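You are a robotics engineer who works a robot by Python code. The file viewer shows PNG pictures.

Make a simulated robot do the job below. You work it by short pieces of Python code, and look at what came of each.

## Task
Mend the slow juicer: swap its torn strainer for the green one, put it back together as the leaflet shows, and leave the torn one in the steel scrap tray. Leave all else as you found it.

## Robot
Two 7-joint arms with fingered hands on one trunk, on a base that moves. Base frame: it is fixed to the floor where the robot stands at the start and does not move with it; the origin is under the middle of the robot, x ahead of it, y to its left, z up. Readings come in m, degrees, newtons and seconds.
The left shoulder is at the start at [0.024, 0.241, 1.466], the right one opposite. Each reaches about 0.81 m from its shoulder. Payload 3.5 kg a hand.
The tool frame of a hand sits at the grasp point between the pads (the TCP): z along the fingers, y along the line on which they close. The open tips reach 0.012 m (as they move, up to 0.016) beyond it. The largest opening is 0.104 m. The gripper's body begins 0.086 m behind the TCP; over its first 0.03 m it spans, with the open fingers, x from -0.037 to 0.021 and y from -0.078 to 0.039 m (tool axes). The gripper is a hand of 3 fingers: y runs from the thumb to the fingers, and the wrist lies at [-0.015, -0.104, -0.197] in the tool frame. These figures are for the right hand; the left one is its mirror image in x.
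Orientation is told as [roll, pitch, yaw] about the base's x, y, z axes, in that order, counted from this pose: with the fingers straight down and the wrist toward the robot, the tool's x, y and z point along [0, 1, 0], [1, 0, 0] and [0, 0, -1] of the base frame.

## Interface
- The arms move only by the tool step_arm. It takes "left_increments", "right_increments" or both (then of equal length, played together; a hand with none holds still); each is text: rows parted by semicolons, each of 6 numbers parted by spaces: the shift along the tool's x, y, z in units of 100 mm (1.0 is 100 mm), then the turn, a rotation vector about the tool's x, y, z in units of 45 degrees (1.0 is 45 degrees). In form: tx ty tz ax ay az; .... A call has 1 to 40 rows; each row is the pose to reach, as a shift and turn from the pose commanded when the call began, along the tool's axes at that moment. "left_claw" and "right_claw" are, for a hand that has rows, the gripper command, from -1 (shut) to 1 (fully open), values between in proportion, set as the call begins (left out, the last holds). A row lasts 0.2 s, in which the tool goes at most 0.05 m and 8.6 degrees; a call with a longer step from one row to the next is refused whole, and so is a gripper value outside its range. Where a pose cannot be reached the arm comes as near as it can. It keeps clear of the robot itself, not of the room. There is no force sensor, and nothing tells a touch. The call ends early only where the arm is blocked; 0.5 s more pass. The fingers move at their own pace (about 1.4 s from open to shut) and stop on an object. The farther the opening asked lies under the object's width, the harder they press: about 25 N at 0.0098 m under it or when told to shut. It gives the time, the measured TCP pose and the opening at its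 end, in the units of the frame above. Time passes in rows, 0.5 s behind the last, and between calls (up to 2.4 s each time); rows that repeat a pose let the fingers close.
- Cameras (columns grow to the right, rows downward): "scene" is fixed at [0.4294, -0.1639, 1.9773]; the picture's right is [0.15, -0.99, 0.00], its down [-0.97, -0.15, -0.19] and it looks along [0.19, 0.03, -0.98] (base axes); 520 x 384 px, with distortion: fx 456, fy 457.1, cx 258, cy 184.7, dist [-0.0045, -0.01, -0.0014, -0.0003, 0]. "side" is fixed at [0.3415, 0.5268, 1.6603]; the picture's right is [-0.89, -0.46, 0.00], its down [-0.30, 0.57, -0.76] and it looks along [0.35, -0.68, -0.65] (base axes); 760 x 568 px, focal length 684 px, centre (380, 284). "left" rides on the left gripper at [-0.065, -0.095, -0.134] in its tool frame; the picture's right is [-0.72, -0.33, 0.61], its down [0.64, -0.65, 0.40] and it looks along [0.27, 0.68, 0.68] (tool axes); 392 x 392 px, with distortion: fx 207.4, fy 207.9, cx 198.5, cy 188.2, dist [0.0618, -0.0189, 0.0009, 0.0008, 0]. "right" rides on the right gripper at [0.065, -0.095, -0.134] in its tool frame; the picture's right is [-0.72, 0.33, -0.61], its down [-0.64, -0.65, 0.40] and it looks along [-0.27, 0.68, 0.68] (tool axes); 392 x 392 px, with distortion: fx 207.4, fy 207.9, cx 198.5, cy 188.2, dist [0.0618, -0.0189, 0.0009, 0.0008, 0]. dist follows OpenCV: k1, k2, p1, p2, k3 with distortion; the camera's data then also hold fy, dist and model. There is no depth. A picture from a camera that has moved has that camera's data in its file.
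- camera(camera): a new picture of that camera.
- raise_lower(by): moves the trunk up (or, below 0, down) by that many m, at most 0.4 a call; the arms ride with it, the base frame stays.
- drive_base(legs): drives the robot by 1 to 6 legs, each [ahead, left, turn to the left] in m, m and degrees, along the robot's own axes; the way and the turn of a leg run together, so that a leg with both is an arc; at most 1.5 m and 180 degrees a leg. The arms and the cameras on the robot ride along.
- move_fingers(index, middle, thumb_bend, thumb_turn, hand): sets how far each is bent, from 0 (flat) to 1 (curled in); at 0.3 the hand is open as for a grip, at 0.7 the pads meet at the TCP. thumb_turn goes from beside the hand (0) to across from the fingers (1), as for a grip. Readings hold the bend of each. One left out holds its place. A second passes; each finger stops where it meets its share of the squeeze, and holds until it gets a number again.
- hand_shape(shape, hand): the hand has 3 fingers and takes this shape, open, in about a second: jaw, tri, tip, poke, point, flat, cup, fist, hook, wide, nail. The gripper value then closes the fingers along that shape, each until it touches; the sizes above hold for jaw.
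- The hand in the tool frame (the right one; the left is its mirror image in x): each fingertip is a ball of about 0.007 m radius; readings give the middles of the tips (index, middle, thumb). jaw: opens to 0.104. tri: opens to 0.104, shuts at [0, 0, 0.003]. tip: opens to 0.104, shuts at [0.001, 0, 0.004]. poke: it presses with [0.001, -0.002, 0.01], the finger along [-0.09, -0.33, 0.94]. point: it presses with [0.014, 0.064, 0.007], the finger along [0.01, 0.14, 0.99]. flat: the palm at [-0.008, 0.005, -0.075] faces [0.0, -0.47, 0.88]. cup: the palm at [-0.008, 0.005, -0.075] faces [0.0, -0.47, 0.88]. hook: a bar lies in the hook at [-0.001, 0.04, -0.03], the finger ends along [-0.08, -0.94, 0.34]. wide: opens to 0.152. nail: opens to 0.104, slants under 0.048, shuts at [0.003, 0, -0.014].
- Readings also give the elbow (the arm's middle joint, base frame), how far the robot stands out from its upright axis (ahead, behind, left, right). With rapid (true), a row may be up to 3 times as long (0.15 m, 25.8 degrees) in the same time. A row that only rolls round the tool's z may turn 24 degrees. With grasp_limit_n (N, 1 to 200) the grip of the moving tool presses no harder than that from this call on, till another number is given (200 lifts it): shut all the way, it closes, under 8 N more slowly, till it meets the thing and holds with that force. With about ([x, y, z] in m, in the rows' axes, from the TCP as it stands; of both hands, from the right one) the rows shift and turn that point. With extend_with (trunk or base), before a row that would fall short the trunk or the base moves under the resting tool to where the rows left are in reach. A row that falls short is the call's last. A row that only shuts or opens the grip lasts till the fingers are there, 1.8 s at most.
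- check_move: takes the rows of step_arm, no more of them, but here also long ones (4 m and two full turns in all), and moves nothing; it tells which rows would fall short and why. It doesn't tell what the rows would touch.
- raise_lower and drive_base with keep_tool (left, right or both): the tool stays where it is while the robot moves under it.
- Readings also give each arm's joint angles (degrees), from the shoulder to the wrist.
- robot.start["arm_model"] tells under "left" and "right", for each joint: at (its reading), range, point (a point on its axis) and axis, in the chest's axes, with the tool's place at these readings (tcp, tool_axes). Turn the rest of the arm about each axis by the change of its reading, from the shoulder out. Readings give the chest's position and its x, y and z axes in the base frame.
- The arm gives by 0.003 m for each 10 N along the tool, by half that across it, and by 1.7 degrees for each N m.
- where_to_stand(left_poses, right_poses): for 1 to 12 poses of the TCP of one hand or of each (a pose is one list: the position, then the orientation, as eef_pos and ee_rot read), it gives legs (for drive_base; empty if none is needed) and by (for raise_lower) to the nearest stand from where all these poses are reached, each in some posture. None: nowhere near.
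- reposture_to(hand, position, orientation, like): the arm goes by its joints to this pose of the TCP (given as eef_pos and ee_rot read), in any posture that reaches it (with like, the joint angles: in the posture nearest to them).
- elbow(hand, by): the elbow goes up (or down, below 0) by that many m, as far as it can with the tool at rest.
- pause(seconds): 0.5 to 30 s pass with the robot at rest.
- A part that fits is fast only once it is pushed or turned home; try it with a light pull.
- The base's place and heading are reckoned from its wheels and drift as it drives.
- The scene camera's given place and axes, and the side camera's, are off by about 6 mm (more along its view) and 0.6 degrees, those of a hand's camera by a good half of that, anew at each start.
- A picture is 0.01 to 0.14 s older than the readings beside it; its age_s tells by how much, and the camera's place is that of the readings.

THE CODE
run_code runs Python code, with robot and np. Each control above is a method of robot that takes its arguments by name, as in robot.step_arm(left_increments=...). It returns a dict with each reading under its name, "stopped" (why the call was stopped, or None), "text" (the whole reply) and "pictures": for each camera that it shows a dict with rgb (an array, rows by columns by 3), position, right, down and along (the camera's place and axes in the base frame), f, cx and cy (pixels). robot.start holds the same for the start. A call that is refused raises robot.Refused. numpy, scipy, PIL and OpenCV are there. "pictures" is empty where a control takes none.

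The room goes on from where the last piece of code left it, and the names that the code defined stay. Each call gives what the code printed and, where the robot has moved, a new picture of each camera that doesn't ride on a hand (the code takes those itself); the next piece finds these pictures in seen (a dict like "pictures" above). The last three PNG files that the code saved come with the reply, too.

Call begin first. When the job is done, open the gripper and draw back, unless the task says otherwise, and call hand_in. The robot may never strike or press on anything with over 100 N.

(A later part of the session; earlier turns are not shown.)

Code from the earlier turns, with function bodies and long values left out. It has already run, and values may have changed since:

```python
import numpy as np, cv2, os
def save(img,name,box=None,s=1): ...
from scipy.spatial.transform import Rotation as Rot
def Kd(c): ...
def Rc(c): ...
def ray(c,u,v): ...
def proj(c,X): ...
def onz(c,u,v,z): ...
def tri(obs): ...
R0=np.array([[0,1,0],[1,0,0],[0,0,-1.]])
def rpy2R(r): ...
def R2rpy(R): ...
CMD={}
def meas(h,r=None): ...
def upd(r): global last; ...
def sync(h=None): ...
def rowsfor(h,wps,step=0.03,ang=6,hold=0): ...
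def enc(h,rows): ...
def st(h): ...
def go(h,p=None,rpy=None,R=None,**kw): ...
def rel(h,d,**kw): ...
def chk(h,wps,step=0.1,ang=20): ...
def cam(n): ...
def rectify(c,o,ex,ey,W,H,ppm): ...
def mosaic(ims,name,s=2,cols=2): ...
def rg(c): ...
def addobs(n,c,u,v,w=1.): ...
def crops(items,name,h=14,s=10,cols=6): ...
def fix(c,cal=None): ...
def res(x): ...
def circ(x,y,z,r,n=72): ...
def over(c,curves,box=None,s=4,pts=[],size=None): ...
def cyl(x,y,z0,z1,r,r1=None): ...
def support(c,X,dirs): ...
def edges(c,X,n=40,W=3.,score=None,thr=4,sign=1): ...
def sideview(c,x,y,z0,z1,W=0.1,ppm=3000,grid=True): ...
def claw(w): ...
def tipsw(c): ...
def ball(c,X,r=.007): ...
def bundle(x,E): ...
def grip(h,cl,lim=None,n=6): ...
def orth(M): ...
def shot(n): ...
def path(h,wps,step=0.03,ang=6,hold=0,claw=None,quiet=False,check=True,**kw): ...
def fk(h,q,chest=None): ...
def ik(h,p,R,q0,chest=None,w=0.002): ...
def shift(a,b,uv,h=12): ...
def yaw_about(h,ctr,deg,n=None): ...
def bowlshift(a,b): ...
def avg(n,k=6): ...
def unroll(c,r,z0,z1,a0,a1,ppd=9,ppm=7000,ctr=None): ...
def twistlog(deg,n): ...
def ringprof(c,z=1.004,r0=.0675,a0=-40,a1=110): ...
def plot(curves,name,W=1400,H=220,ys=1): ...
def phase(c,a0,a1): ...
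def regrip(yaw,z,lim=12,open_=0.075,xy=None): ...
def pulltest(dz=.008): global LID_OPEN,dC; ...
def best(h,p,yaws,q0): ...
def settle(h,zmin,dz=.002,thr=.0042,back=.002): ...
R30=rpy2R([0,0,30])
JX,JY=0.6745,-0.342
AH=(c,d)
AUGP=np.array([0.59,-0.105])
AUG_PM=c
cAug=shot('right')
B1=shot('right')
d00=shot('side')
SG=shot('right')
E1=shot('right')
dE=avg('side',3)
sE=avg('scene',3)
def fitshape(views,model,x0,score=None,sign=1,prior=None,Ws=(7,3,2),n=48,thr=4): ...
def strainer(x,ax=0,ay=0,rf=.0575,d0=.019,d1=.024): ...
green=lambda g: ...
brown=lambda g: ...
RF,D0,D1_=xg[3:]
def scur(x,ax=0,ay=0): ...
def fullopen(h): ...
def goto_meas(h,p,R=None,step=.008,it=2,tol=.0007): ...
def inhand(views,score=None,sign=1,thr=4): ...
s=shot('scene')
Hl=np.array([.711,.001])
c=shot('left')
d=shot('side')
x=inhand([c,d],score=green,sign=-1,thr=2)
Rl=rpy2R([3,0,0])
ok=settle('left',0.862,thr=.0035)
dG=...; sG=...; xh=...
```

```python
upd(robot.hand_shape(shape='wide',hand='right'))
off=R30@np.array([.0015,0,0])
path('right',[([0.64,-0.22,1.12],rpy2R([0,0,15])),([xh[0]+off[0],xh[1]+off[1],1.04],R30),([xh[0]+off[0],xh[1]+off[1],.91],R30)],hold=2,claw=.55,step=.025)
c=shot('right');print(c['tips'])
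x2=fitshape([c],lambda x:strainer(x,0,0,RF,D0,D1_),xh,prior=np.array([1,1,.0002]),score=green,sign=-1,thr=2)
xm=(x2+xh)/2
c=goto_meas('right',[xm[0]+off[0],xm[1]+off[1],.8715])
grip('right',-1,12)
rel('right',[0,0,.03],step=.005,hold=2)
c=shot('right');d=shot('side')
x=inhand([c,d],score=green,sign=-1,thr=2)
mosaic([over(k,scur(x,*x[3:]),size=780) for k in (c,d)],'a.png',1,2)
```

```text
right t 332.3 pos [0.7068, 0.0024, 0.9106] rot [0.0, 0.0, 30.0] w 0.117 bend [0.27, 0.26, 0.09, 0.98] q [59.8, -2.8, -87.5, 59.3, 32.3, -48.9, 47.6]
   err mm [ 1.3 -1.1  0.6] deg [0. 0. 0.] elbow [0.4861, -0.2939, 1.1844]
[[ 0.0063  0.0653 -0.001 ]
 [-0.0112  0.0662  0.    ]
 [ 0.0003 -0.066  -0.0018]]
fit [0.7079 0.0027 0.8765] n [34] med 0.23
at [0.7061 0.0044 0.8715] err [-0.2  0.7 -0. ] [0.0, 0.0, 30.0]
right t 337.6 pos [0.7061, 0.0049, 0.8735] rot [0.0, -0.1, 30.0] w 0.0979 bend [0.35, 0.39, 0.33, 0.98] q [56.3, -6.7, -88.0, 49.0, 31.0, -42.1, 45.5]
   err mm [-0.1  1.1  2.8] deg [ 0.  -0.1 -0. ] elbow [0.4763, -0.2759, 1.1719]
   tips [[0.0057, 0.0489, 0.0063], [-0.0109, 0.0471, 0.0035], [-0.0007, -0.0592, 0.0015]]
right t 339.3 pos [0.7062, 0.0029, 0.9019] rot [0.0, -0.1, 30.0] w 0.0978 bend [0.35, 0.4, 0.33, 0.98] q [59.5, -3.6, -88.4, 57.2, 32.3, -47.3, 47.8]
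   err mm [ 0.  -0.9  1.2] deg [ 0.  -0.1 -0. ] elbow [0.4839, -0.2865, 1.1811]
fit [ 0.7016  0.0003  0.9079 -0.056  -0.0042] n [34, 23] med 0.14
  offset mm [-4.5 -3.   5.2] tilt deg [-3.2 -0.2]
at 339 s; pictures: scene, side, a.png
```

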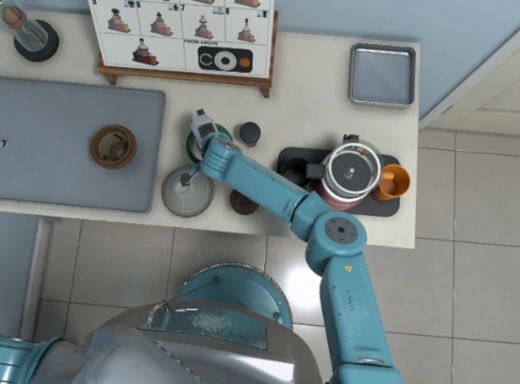

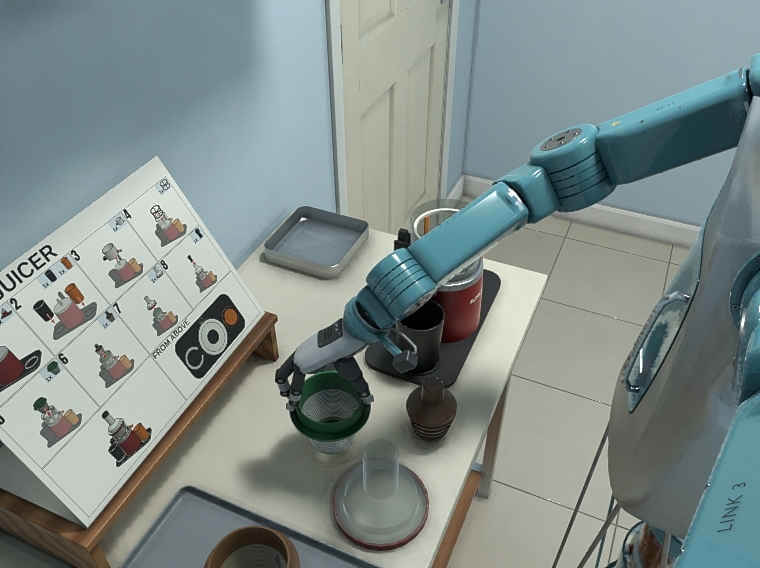

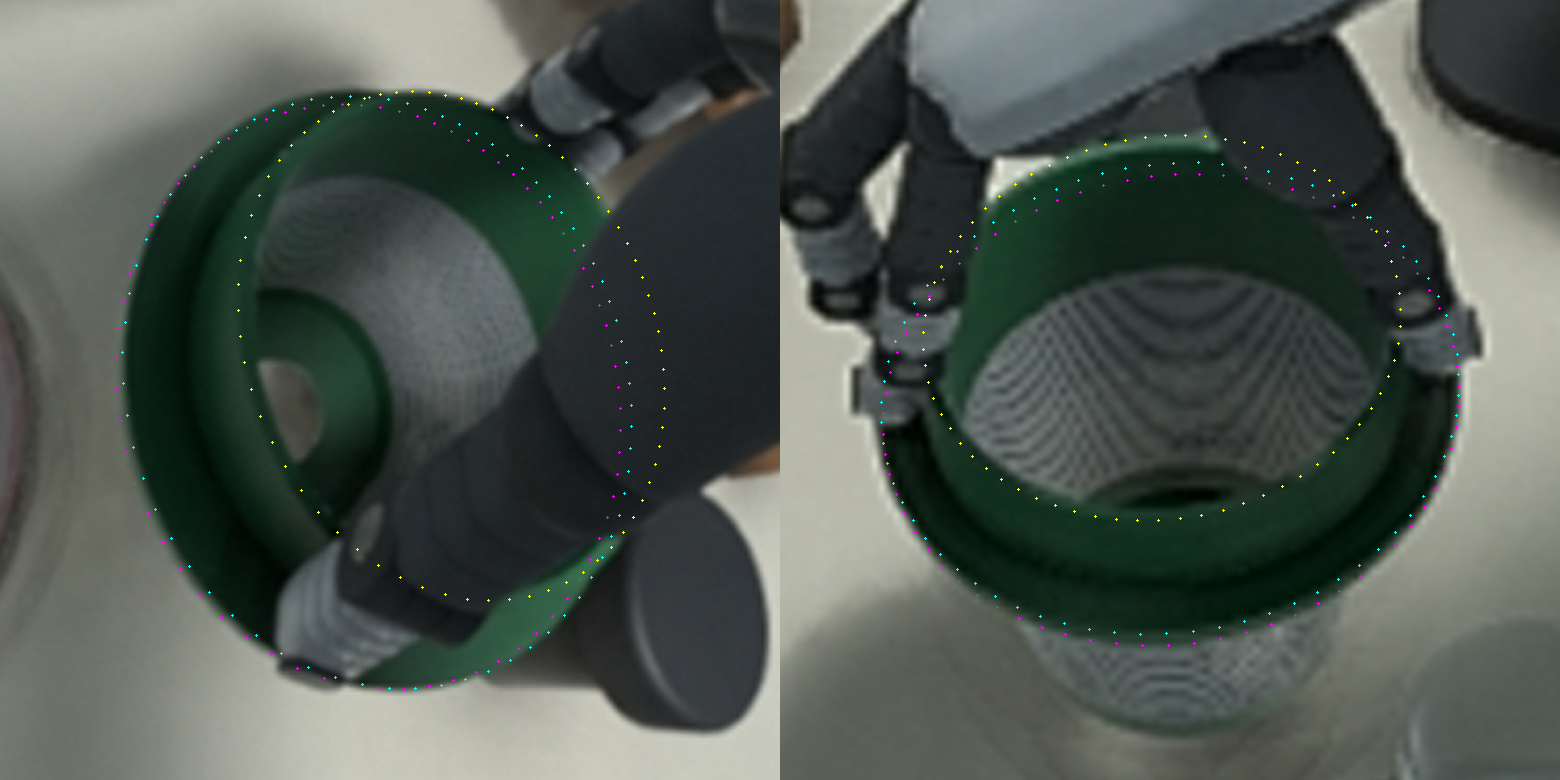

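```python
def correct(h,x,target,tilt=True):
    # move the held part's reference point x[:3] to target and take its tilt out
    c=shot(h);p,R=c['tool'];pc,Rcm=CMD[h]
    Q=Rot.from_euler('xy',x[3:5]).as_matrix().T if tilt else np.eye(3)
    pn=np.array(target)+Q@(p-x[:3])
    return pc+(pn-p),Q@Rcm
R15=rpy2R([0,0,15])
path('right',[([.706,.003,1.03],R30),([.70,-.12,1.10],R15),([.68,-.25,1.135],R0),([JX+.004,JY,1.13],R0)],step=.02,hold=2)
for i in range(2):
    c=shot('right');d=shot('side');x=inhand([c,d],score=green,sign=-1,thr=2)
    p,R=correct('right',x,[JX,JY,1.122]);go('right',p,R=R,step=.006,ang=2,hold=2)
c=shot('right');d=shot('side');x=inhand([c,d],score=green,sign=-1,thr=2)
def sbot(x,r=.031,dz=.093): return circ(0,0,-dz,r)@Rot.from_euler('xy',x[3:5]).as_matrix().T+x[:3]
cur=scur(x,*x[3:])+[sbot(x),sbot(x,.0135,.09),circ(JX,JY,1.006,.0635)]
mosaic([over(k,cur,size=780) for k in (c,d)],'a.png',1,2)
```

```text
right t 345.3 pos [0.6798, -0.3416, 1.1312] rot [-0.3, 0.2, -0.1] w 0.0973 bend [0.35, 0.39, 0.31, 0.98] q [71.6, 57.7, -68.5, 119.3, 50.4, -79.3, 59.5]
   err mm [1.3 0.4 1.2] deg [-0.3  0.2 -0.1] elbow [0.4088, -0.576, 1.2931]
fit [ 0.6739 -0.3437  1.1341 -0.0377 -0.0083] n [39, 31] med 0.27
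  offset mm [-5.9 -1.4  3. ] tilt deg [-2.2 -0.5]
right t 346.3 pos [0.6794, -0.3413, 1.1183] rot [2.4, 0.5, 0.0] w 0.0973 bend [0.35, 0.39, 0.31, 0.98] q [69.5, 58.5, -68.2, 118.7, 50.7, -75.8, 59.9]
   err mm [ 0.3 -1.1  0.4] deg [ 0.2  0.  -0. ] elbow [0.4013, -0.5812, 1.2868]
fit [ 0.6739 -0.3427  1.1219  0.0174 -0.0032] n [37, 33] med 0.28
  offset mm [-5.9 -1.7  3.4] tilt deg [ 1.  -0.2]
right t 347.2 pos [0.6807, -0.3401, 1.1202] rot [1.2, 0.8, -0.2] w 0.0973 bend [0.35, 0.39, 0.31, 0.98] q [70.1, 57.6, -68.5, 118.3, 50.5, -77.3, 59.7]
   err mm [ 1.  -0.6  2.2] deg [ 0.   0.1 -0.2] elbow [0.4053, -0.5778, 1.2836]
fit [ 0.6747 -0.3418  1.1233 -0.0031  0.0044] n [38, 31] med 0.35
  offset mm [-5.8 -1.8  2.8] tilt deg [-0.2  0.2]
at 347 s; pictures: scene, side, a.png
```

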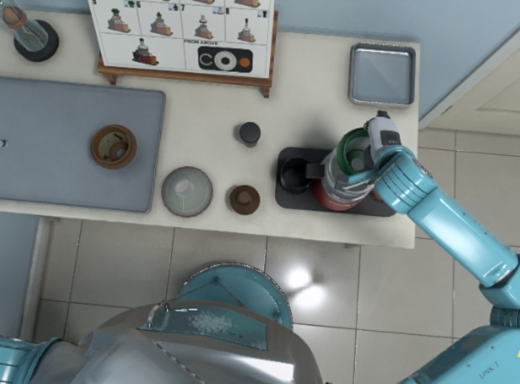

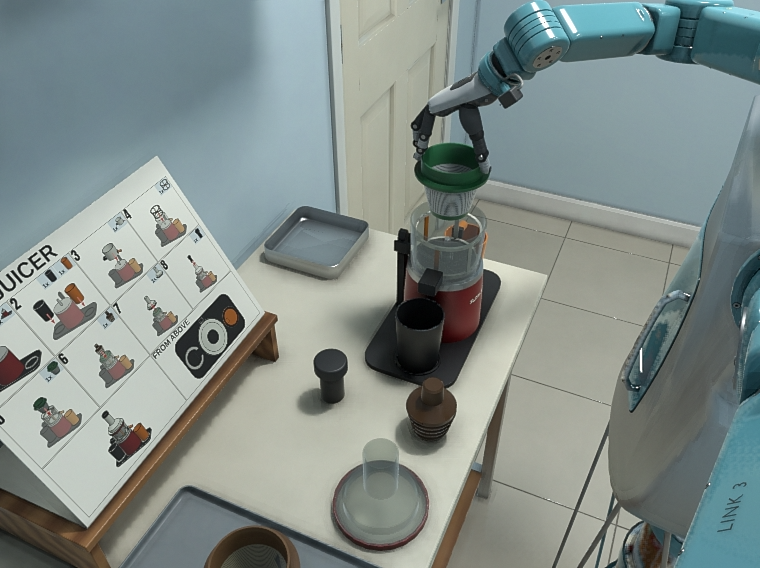

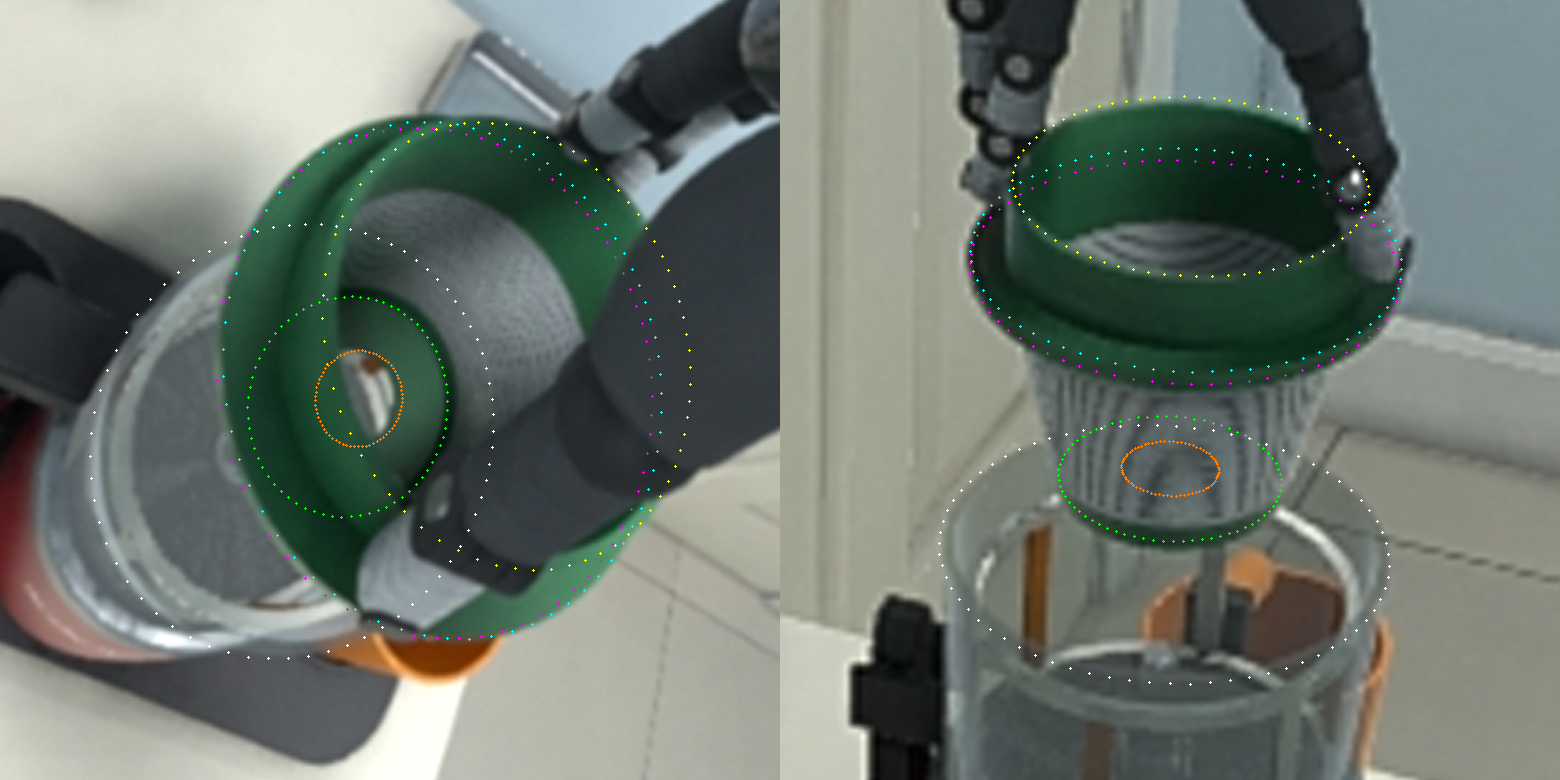

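```python
dpre=d
rel('right',[0,0,-.078],step=.007,hold=2)
c=shot('right');d=shot('side');x=inhand([c,d],score=green,sign=-1,thr=2);print(bowlshift(dpre,d))
cur=scur(x,*x[3:])+[circ(JX,JY,1.006,.0635)]
mosaic([over(k,cur,size=780) for k in (c,d)],'a.png',1,2)
```

```text
right t 350.1 pos [0.6826, -0.3405, 1.0416] rot [1.2, 0.8, -0.1] w 0.0946 bend [0.35, 0.39, 0.32, 0.98] q [62.3, 56.5, -74.0, 114.5, 40.3, -68.0, 63.0]
   err mm [ 2.9 -1.   1.6] deg [ 0.   0.1 -0.1] elbow [0.4022, -0.5751, 1.2569]
fit [ 0.6758 -0.3421  1.0444 -0.0068  0.0185] n [37, 29] med 0.32
  offset mm [-5.8 -1.3  3.4] tilt deg [-0.4  1.1]
{'spout': array([-0.09, -0.05], dtype=float32), 'fork': array([-0.  , -0.01], dtype=float32), 'ring': array([5.1 , 2.28], dtype=float32), 'text': array([ 0.03, -0.02], dtype=float32), 'wiper': array([ 9.9 , 66.87], dtype=float32), 'plate': array([ 0.06, -0.04], dtype=float32)}
at 350 s; pictures: scene, side, a.png
```

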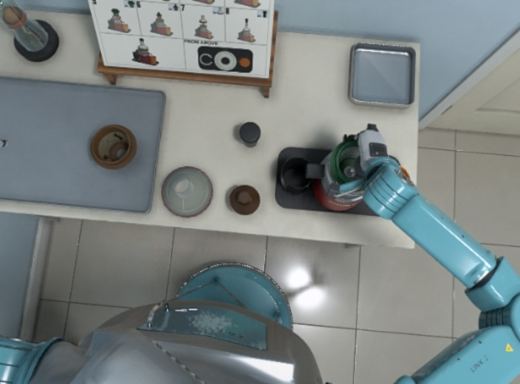

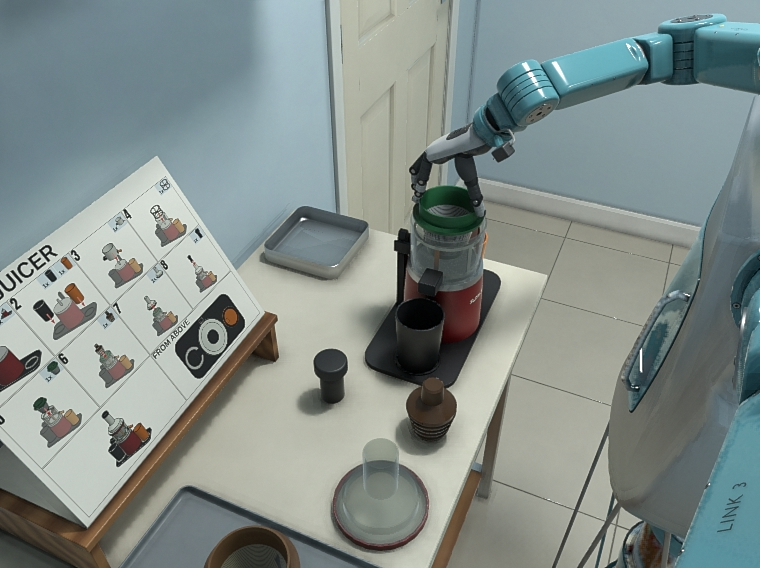

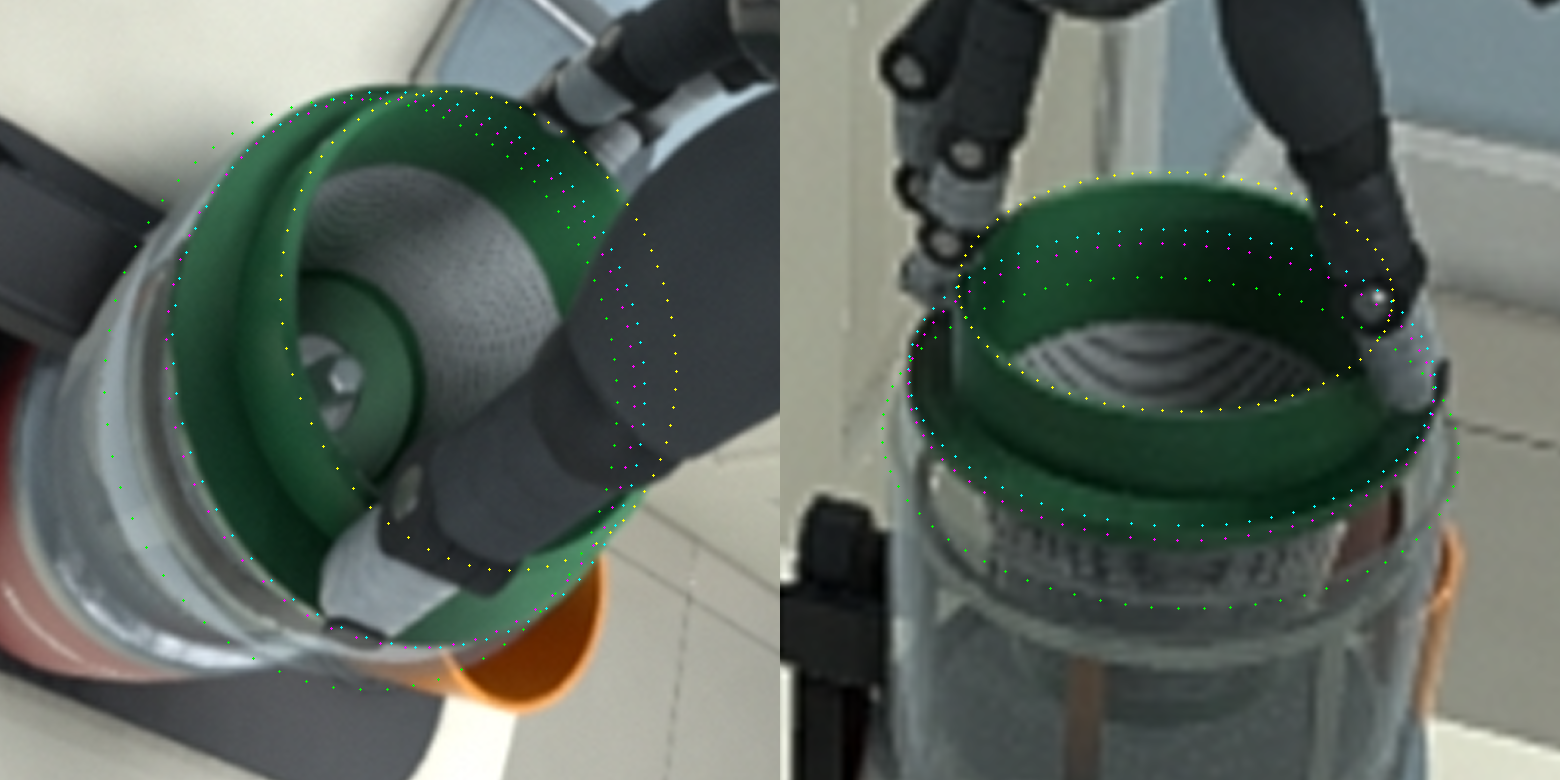

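```python
rel('right',[-.0015,0,-.004],quiet=True,check=False)
rel('right',[0,0,-.011],step=.003,quiet=True)
ok=settle('right',1.009,thr=.0045);print(ok)
c=shot('right');d=shot('side');print(bowlshift(dpre,d))
cur=[circ(JX,JY,1.0225,.0468),circ(JX,JY,1.006,.0635)]
mosaic([over(k,cur,size=780) for k in (c,d)],'a.png',1,2)
```

```text
cmd 1.0230 meas 1.0232 0.0975 [1.2, 0.8, -0.1]
  cmd 1.0210 meas 1.0227 0.0975 [1.2, 0.8, -0.1]
  cmd 1.0190 meas 1.0202 0.0975 [1.2, 0.8, -0.2]
  cmd 1.0170 meas 1.0193 0.095 [1.2, 0.8, -0.1]
  cmd 1.0150 meas 1.0190 0.0942 [1.2, 0.7, -0.2]
  cmd 1.0130 meas 1.0185 0.0947 [1.2, 0.7, -0.2]
True
{'spout': array([0.04, 0.08], dtype=float32), 'fork': array([0.14, 0.15], dtype=float32), 'ring': array([ 4.53, 12.32], dtype=float32), 'text': array([ 0.03, -0.01], dtype=float32), 'wiper': array([ 4.87, -0.31], dtype=float32), 'plate': array([ 0.07, -0.04], dtype=float32)}
at 356 s; pictures: scene, side, a.png
```

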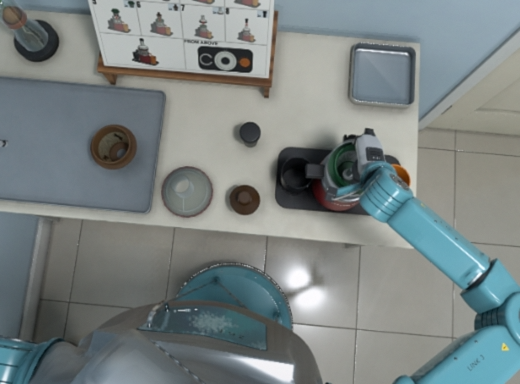

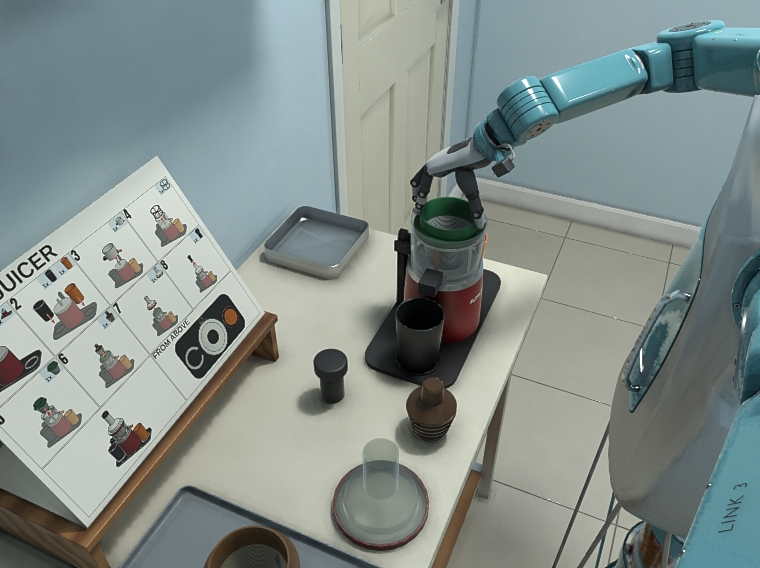

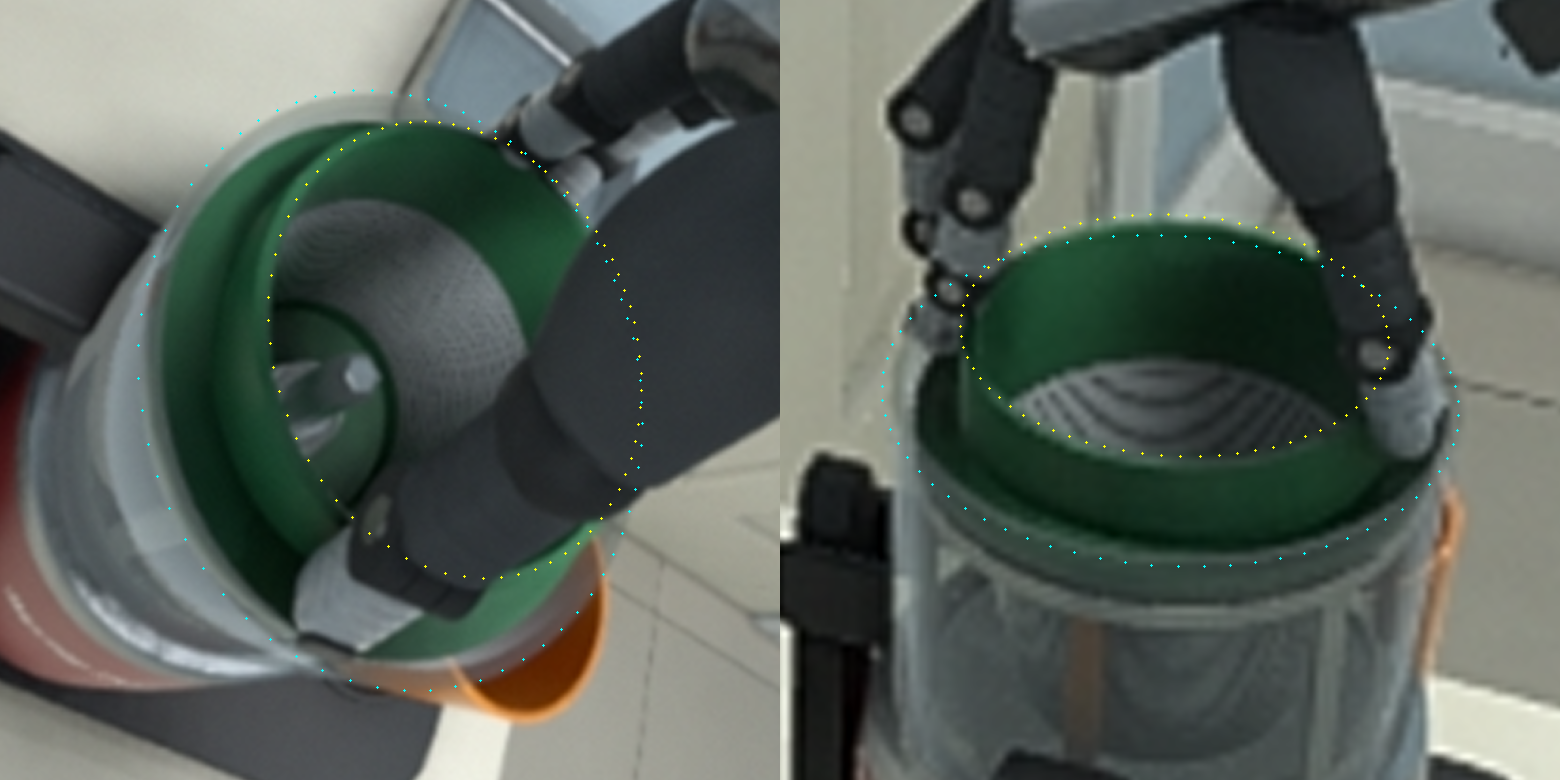

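```python
rel('right',[0,0,.0015],quiet=True,check=False)
grip('right',.55,n=4)
go('right',[JX+.003,JY+.0015,1.045],R=R0,step=.008,quiet=True)
go('right',[JX,JY+.0015,1.08],hold=2,quiet=True)
c=shot('right');d=shot('side');print(bowlshift(d00,d))
mosaic([over(k,cur,size=700) for k in (B1,c,d00,d)],'a.png',1,2)
```

```text
right t 358.2 pos [0.6785, -0.3396, 1.0186] rot [1.4, 0.8, -0.1] w 0.1134 bend [0.26, 0.27, 0.12, 0.97] q [59.5, 56.0, -74.6, 113.2, 37.2, -65.8, 64.0]
   err mm [ 0.3 -0.1  2.1] deg [ 0.2  0.1 -0.1] elbow [0.396, -0.5743, 1.2482]
   tips [[0.0065, 0.0643, 0.001], [-0.0113, 0.065, -0.0001], [-0.0002, -0.0661, -0.002]]
{'spout': array([0.23, 0.27], dtype=float32), 'fork': array([0.24, 0.18], dtype=float32), 'ring': array([-0.46,  0.35], dtype=float32), 'text': array([-0.02,  0.03], dtype=float32), 'wiper': array([-0.12, -0.07], dtype=float32), 'plate': array([-0.02, -0.01], dtype=float32)}
at 360 s; pictures: scene, side, a.png
```

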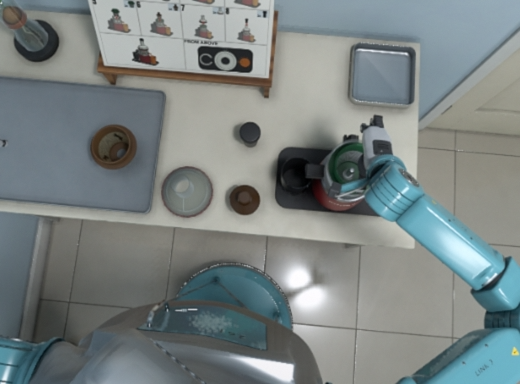

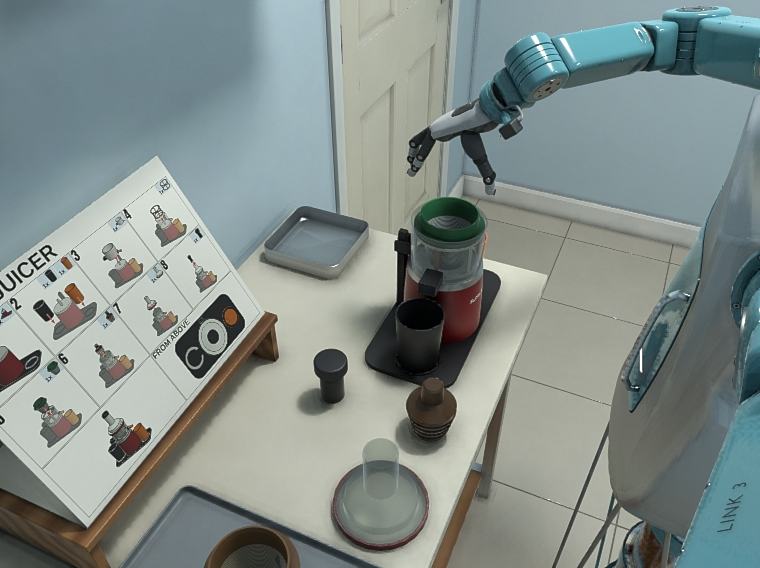

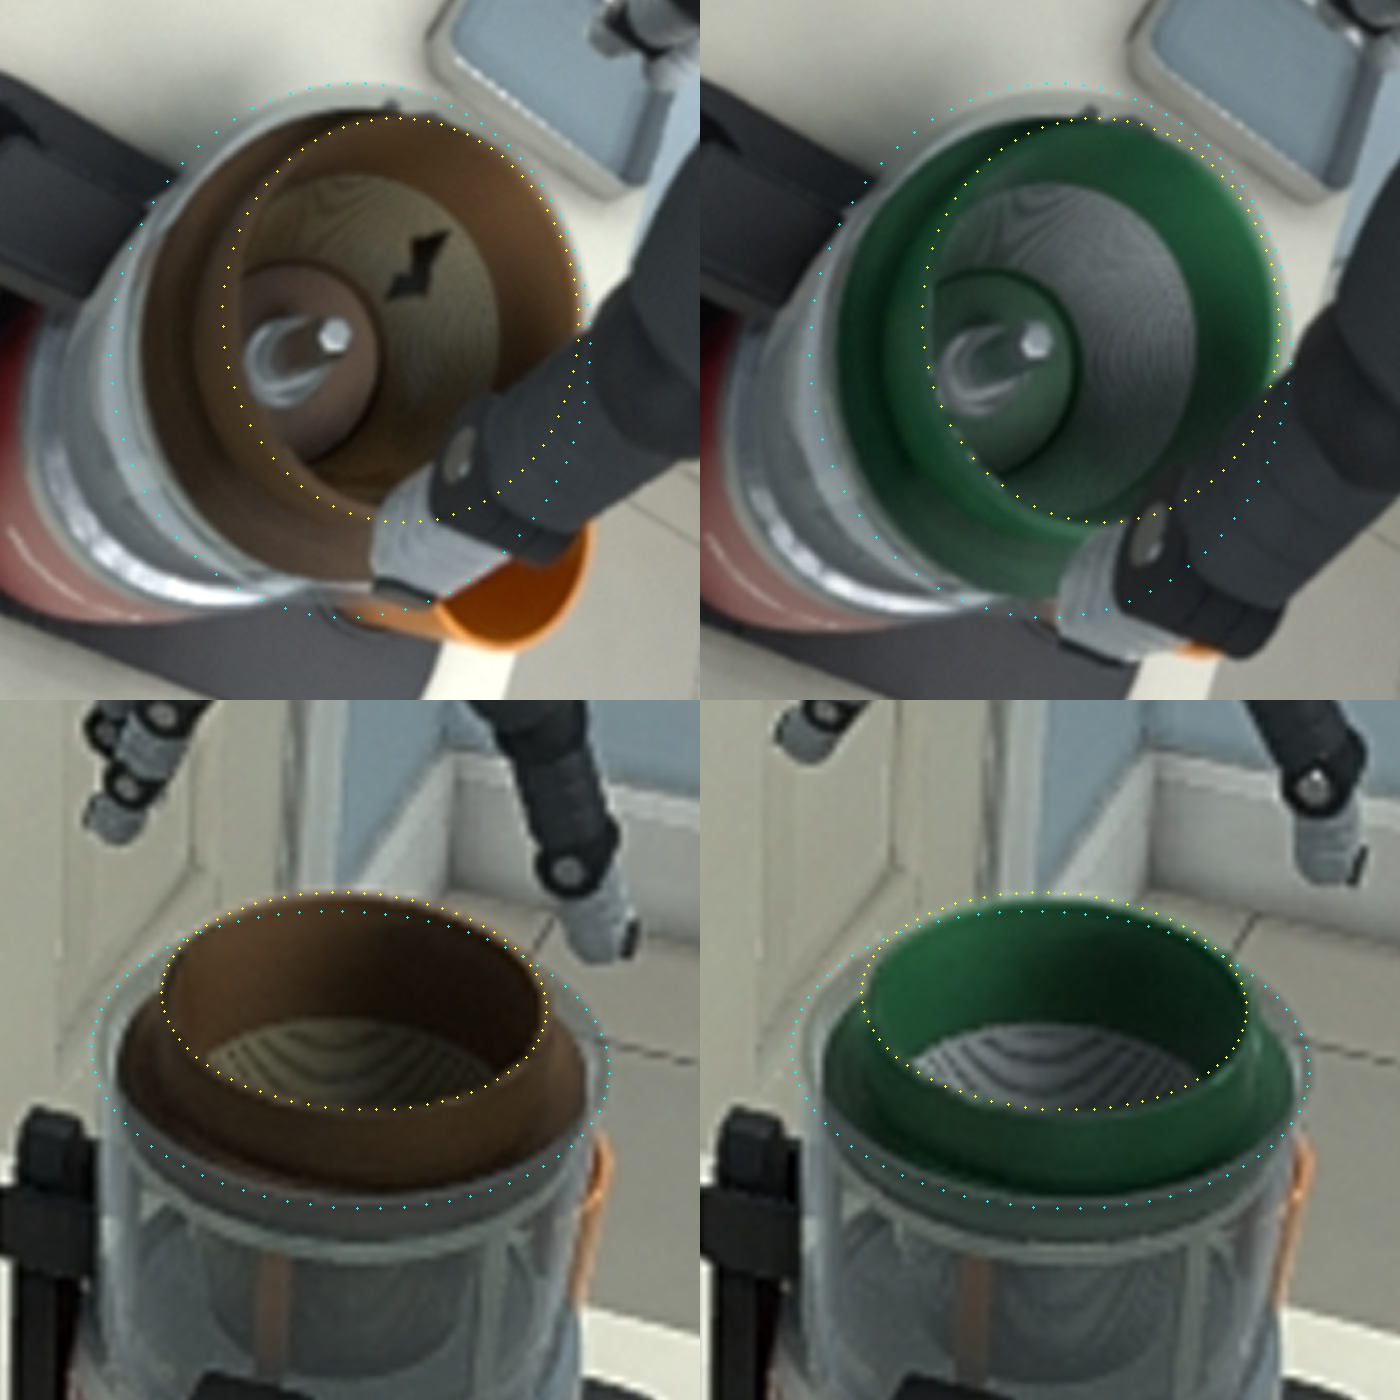

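```python
GIN=(c,d)
go('right',[.66,-.30,1.10],quiet=True)
upd(robot.hand_shape(shape='jaw',hand='right'))
path('right',[([.62,-.18,1.09],R0),([*AUGP,1.04],R0),([*AUGP,.922],R0)],hold=2,claw=claw(.06),step=.025)
c=shot('right');d=shot('side')
def auger(x,ax=0,ay=0):
    Q=Rot.from_euler('xy',[ax,ay]).as_matrix()
    P=np.vstack([circ(0,0,-.002,.016),circ(0,0,-.0425,.038),circ(0,0,-.099,.026)])
    return P@Q.T+np.array(x[:3])
def acur(x,ax=0,ay=0): P=auger(x,ax,ay);return [P[:72],P[72:144],P[144:]]
xa=fitshape([c,cAug,dG,sG],lambda x:auger(x),[AUGP[0]-.002,AUGP[1]-.002,.884])
mosaic([over(k,acur(xa),size=520) for k in (c,dG,sG)],'a.png',1,3)
print(AUG_PM['tool'][0])
```

```text
right t 366.2 pos [0.5901, -0.105, 0.9233] rot [-0.1, 0.0, -0.1] w 0.0612 bend [0.46, 0.47, 0.46, 1.0] q [54.5, 16.5, -94.4, 104.2, 13.8, -86.9, 93.4]
   err mm [0.1 0.  1.3] deg [-0.1  0.  -0.1] elbow [0.4657, -0.3984, 1.1643]
fit [ 0.5884 -0.1053  0.8865] n [44, 45, 33, 48] med 0.4
[ 0.5916 -0.1043  0.8754]
at 366 s; pictures: scene, side, a.png
```

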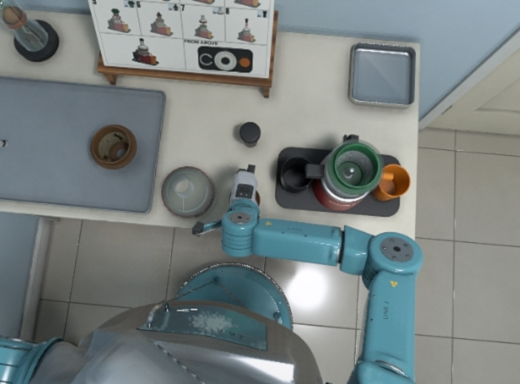

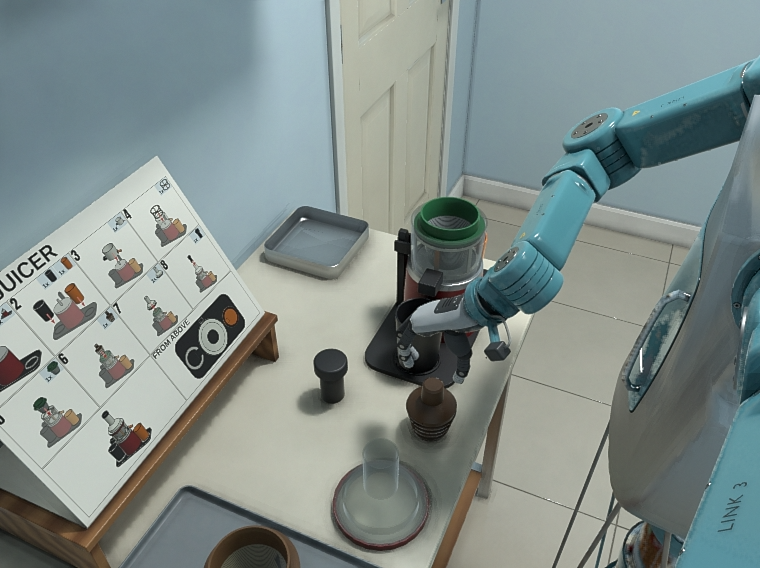

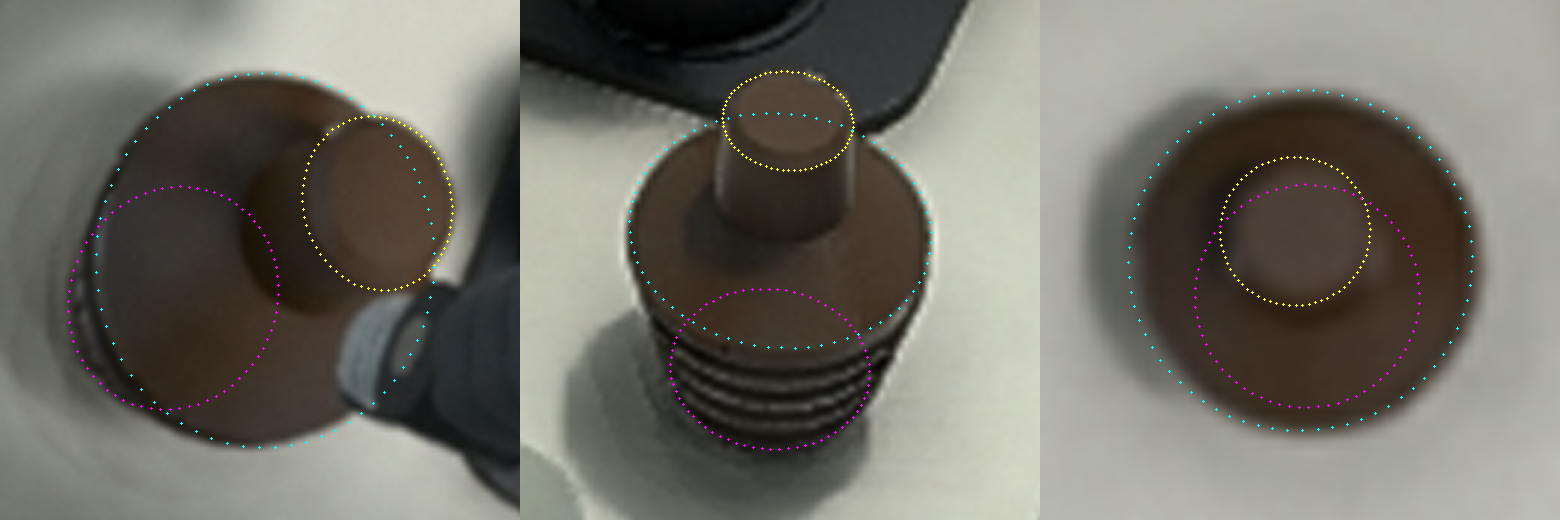

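```python
c=goto_meas('right',[.5900,-.1048,.8755])
grip('right',-1,14)
path('right',[([*CMD['right'][0][:2],.92],R0)],step=.008,quiet=True)
path('right',[([*AUGP,1.09],R0),([0.64,-0.2,1.15],R0),([JX,JY+.0018,1.145],R0)],step=.02,hold=3)
c=shot('right');d=shot('side')
print(c['tool'][0],AH[0]['tool'][0],c['tips'],AH[0]['tips'])
for nm,uv,h in [('foot',(452,199),9),('body',(452,172),22),('knob',(454,141),7)]: print(nm,shift(AH[1],d,uv,h))
mosaic([over(k,[],box=(100,150,260,310),size=700) for k in (AH[0],c)]+[over(k,[],box=(405,120,505,220),size=700) for k in (AH[1],d)],'a.png',1,2)
```

```text
at [ 0.589  -0.1051  0.8749] err [-1.  -0.3 -0.6] [0.0, 0.0, -0.1]
right t 371.8 pos [0.5887, -0.1049, 0.8751] rot [0.0, 0.0, -0.1] w 0.0238 bend [0.62, 0.62, 0.59, 1.0] q [51.2, 15.1, -97.3, 96.5, 9.9, -80.3, 95.3]
   err mm [-0.5  0.1  0.7] deg [ 0.   0.  -0.1] elbow [0.4578, -0.3866, 1.1448]
   tips [[0.0062, 0.0164, 0.0034], [-0.0122, 0.0184, 0.0044], [0.0002, -0.0234, 0.0026]]
right t 378.8 pos [0.6746, -0.3399, 1.1471] rot [0.0, 0.0, -0.1] w 0.0241 bend [0.62, 0.62, 0.59, 1.0] q [68.0, 56.5, -61.1, 120.8, 51.0, -84.1, 57.8]
   err mm [0.1 0.3 2.1] deg [ 0.   0.  -0.1] elbow [0.4067, -0.5757, 1.2829]
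[ 0.6745 -0.3401  1.1462] [ 0.6749 -0.3395  1.1452] [[ 0.0062  0.0164  0.0034]
 [-0.0111  0.018   0.0036]
 [ 0.001  -0.0233  0.0033]] [[ 0.0063  0.0164  0.0038]
 [-0.0107  0.0181  0.004 ]
 [-0.0002 -0.0224  0.0033]]
foot [ 0.95 -0.24]
body [ 1.13 -0.28]
knob [ 0.32 -0.27]
at 379 s; pictures: scene, side, a.png
```

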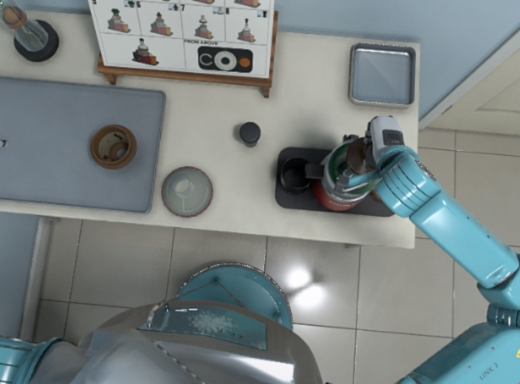

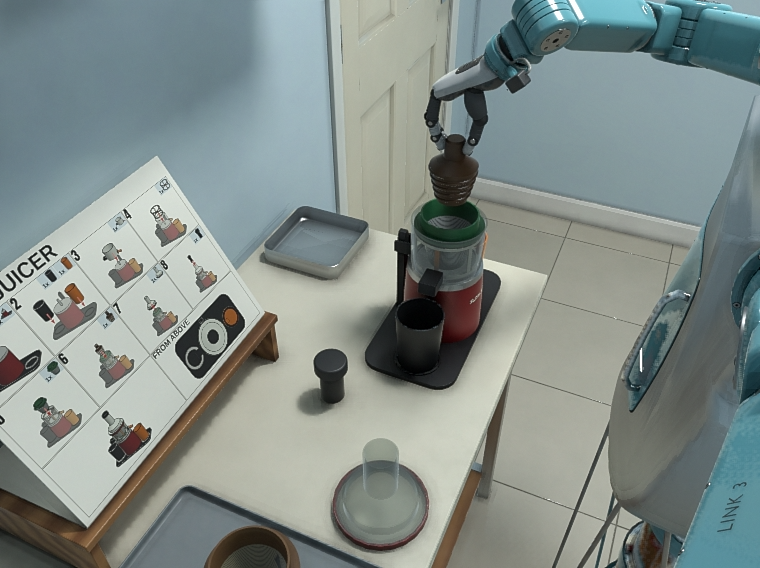

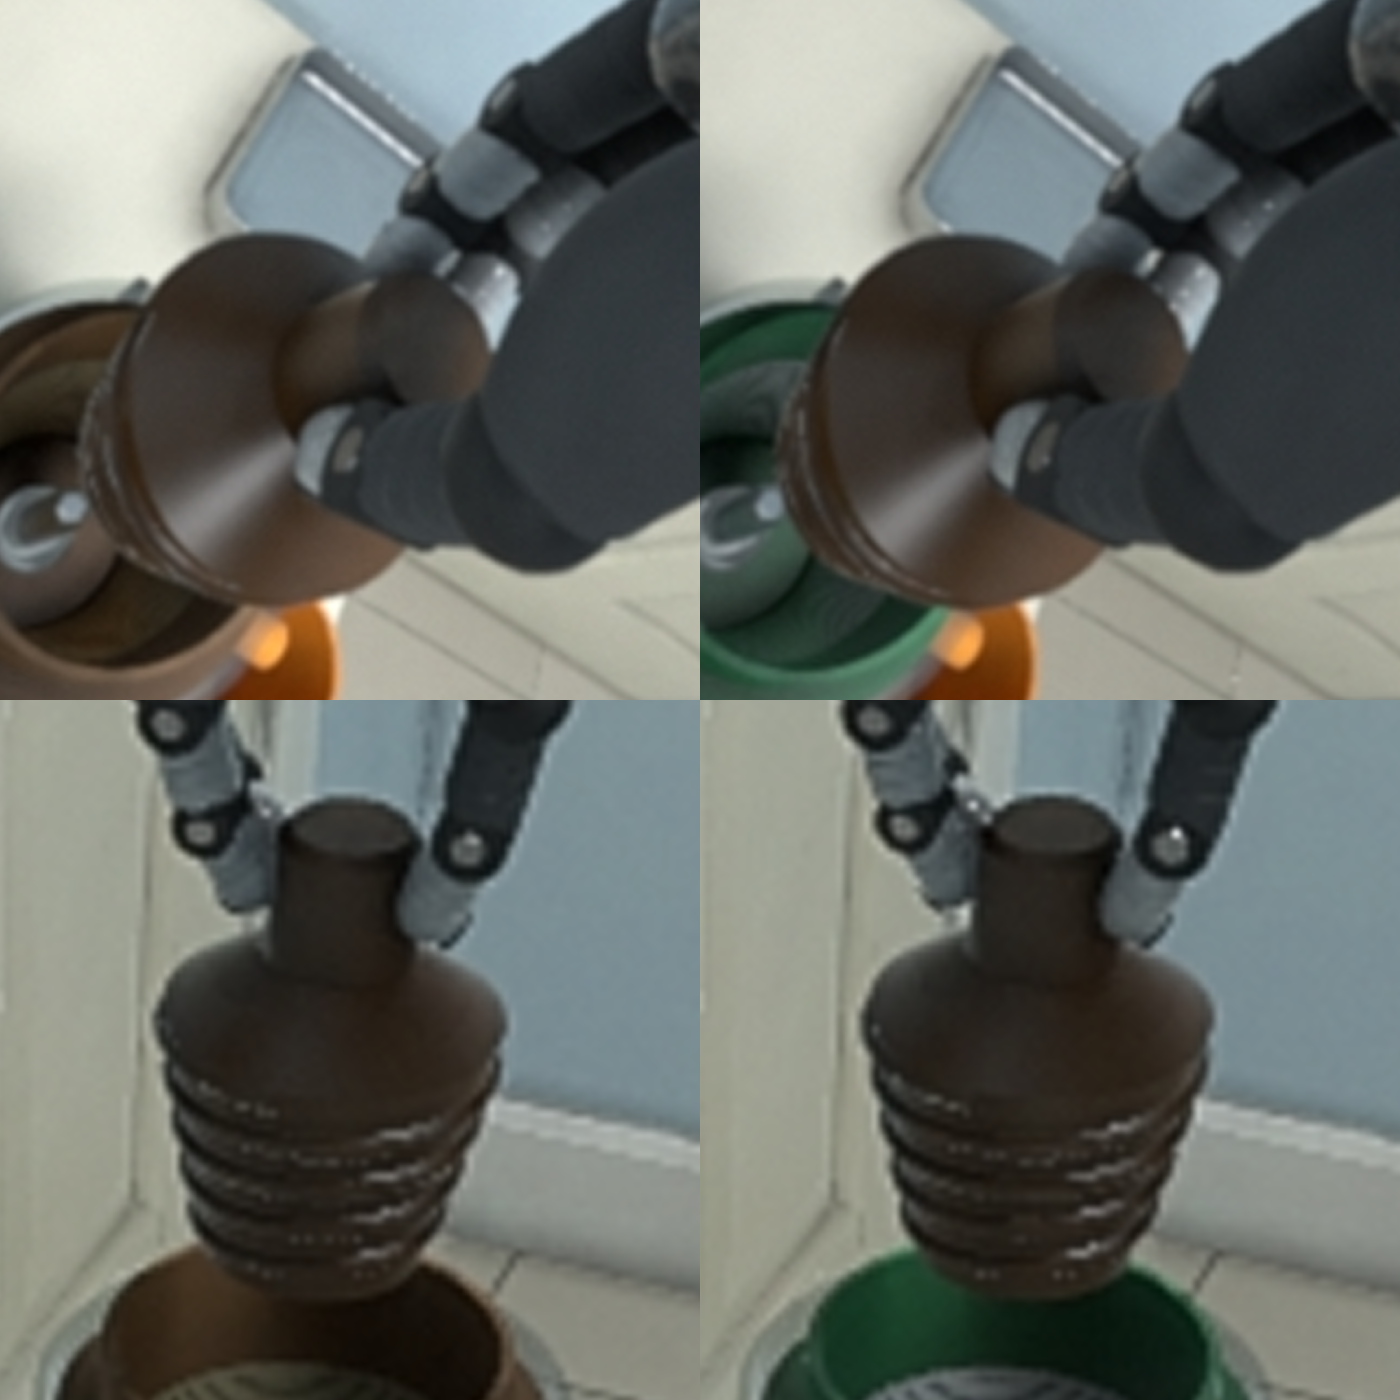

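```python
X=np.array([JX,JY,.962]);vs=[GIN[0],B1,E1,dE,sE,SG]
pp=[proj(fix(k),X)[0] for k in vs];print(pp)
crops([(k,*p) for k,p in zip(vs,pp)],'a.png',h=14,s=18,cols=3)
```

```text
[array([131.7921, 258.218 ]), array([132.3776, 259.3065]), array([100.2287, 193.3337]), array([446.1207, 241.3577]), array([351.1632, 170.241 ]), array([158.1292, 246.2149])]
at 379 s; pictures: a.png
```

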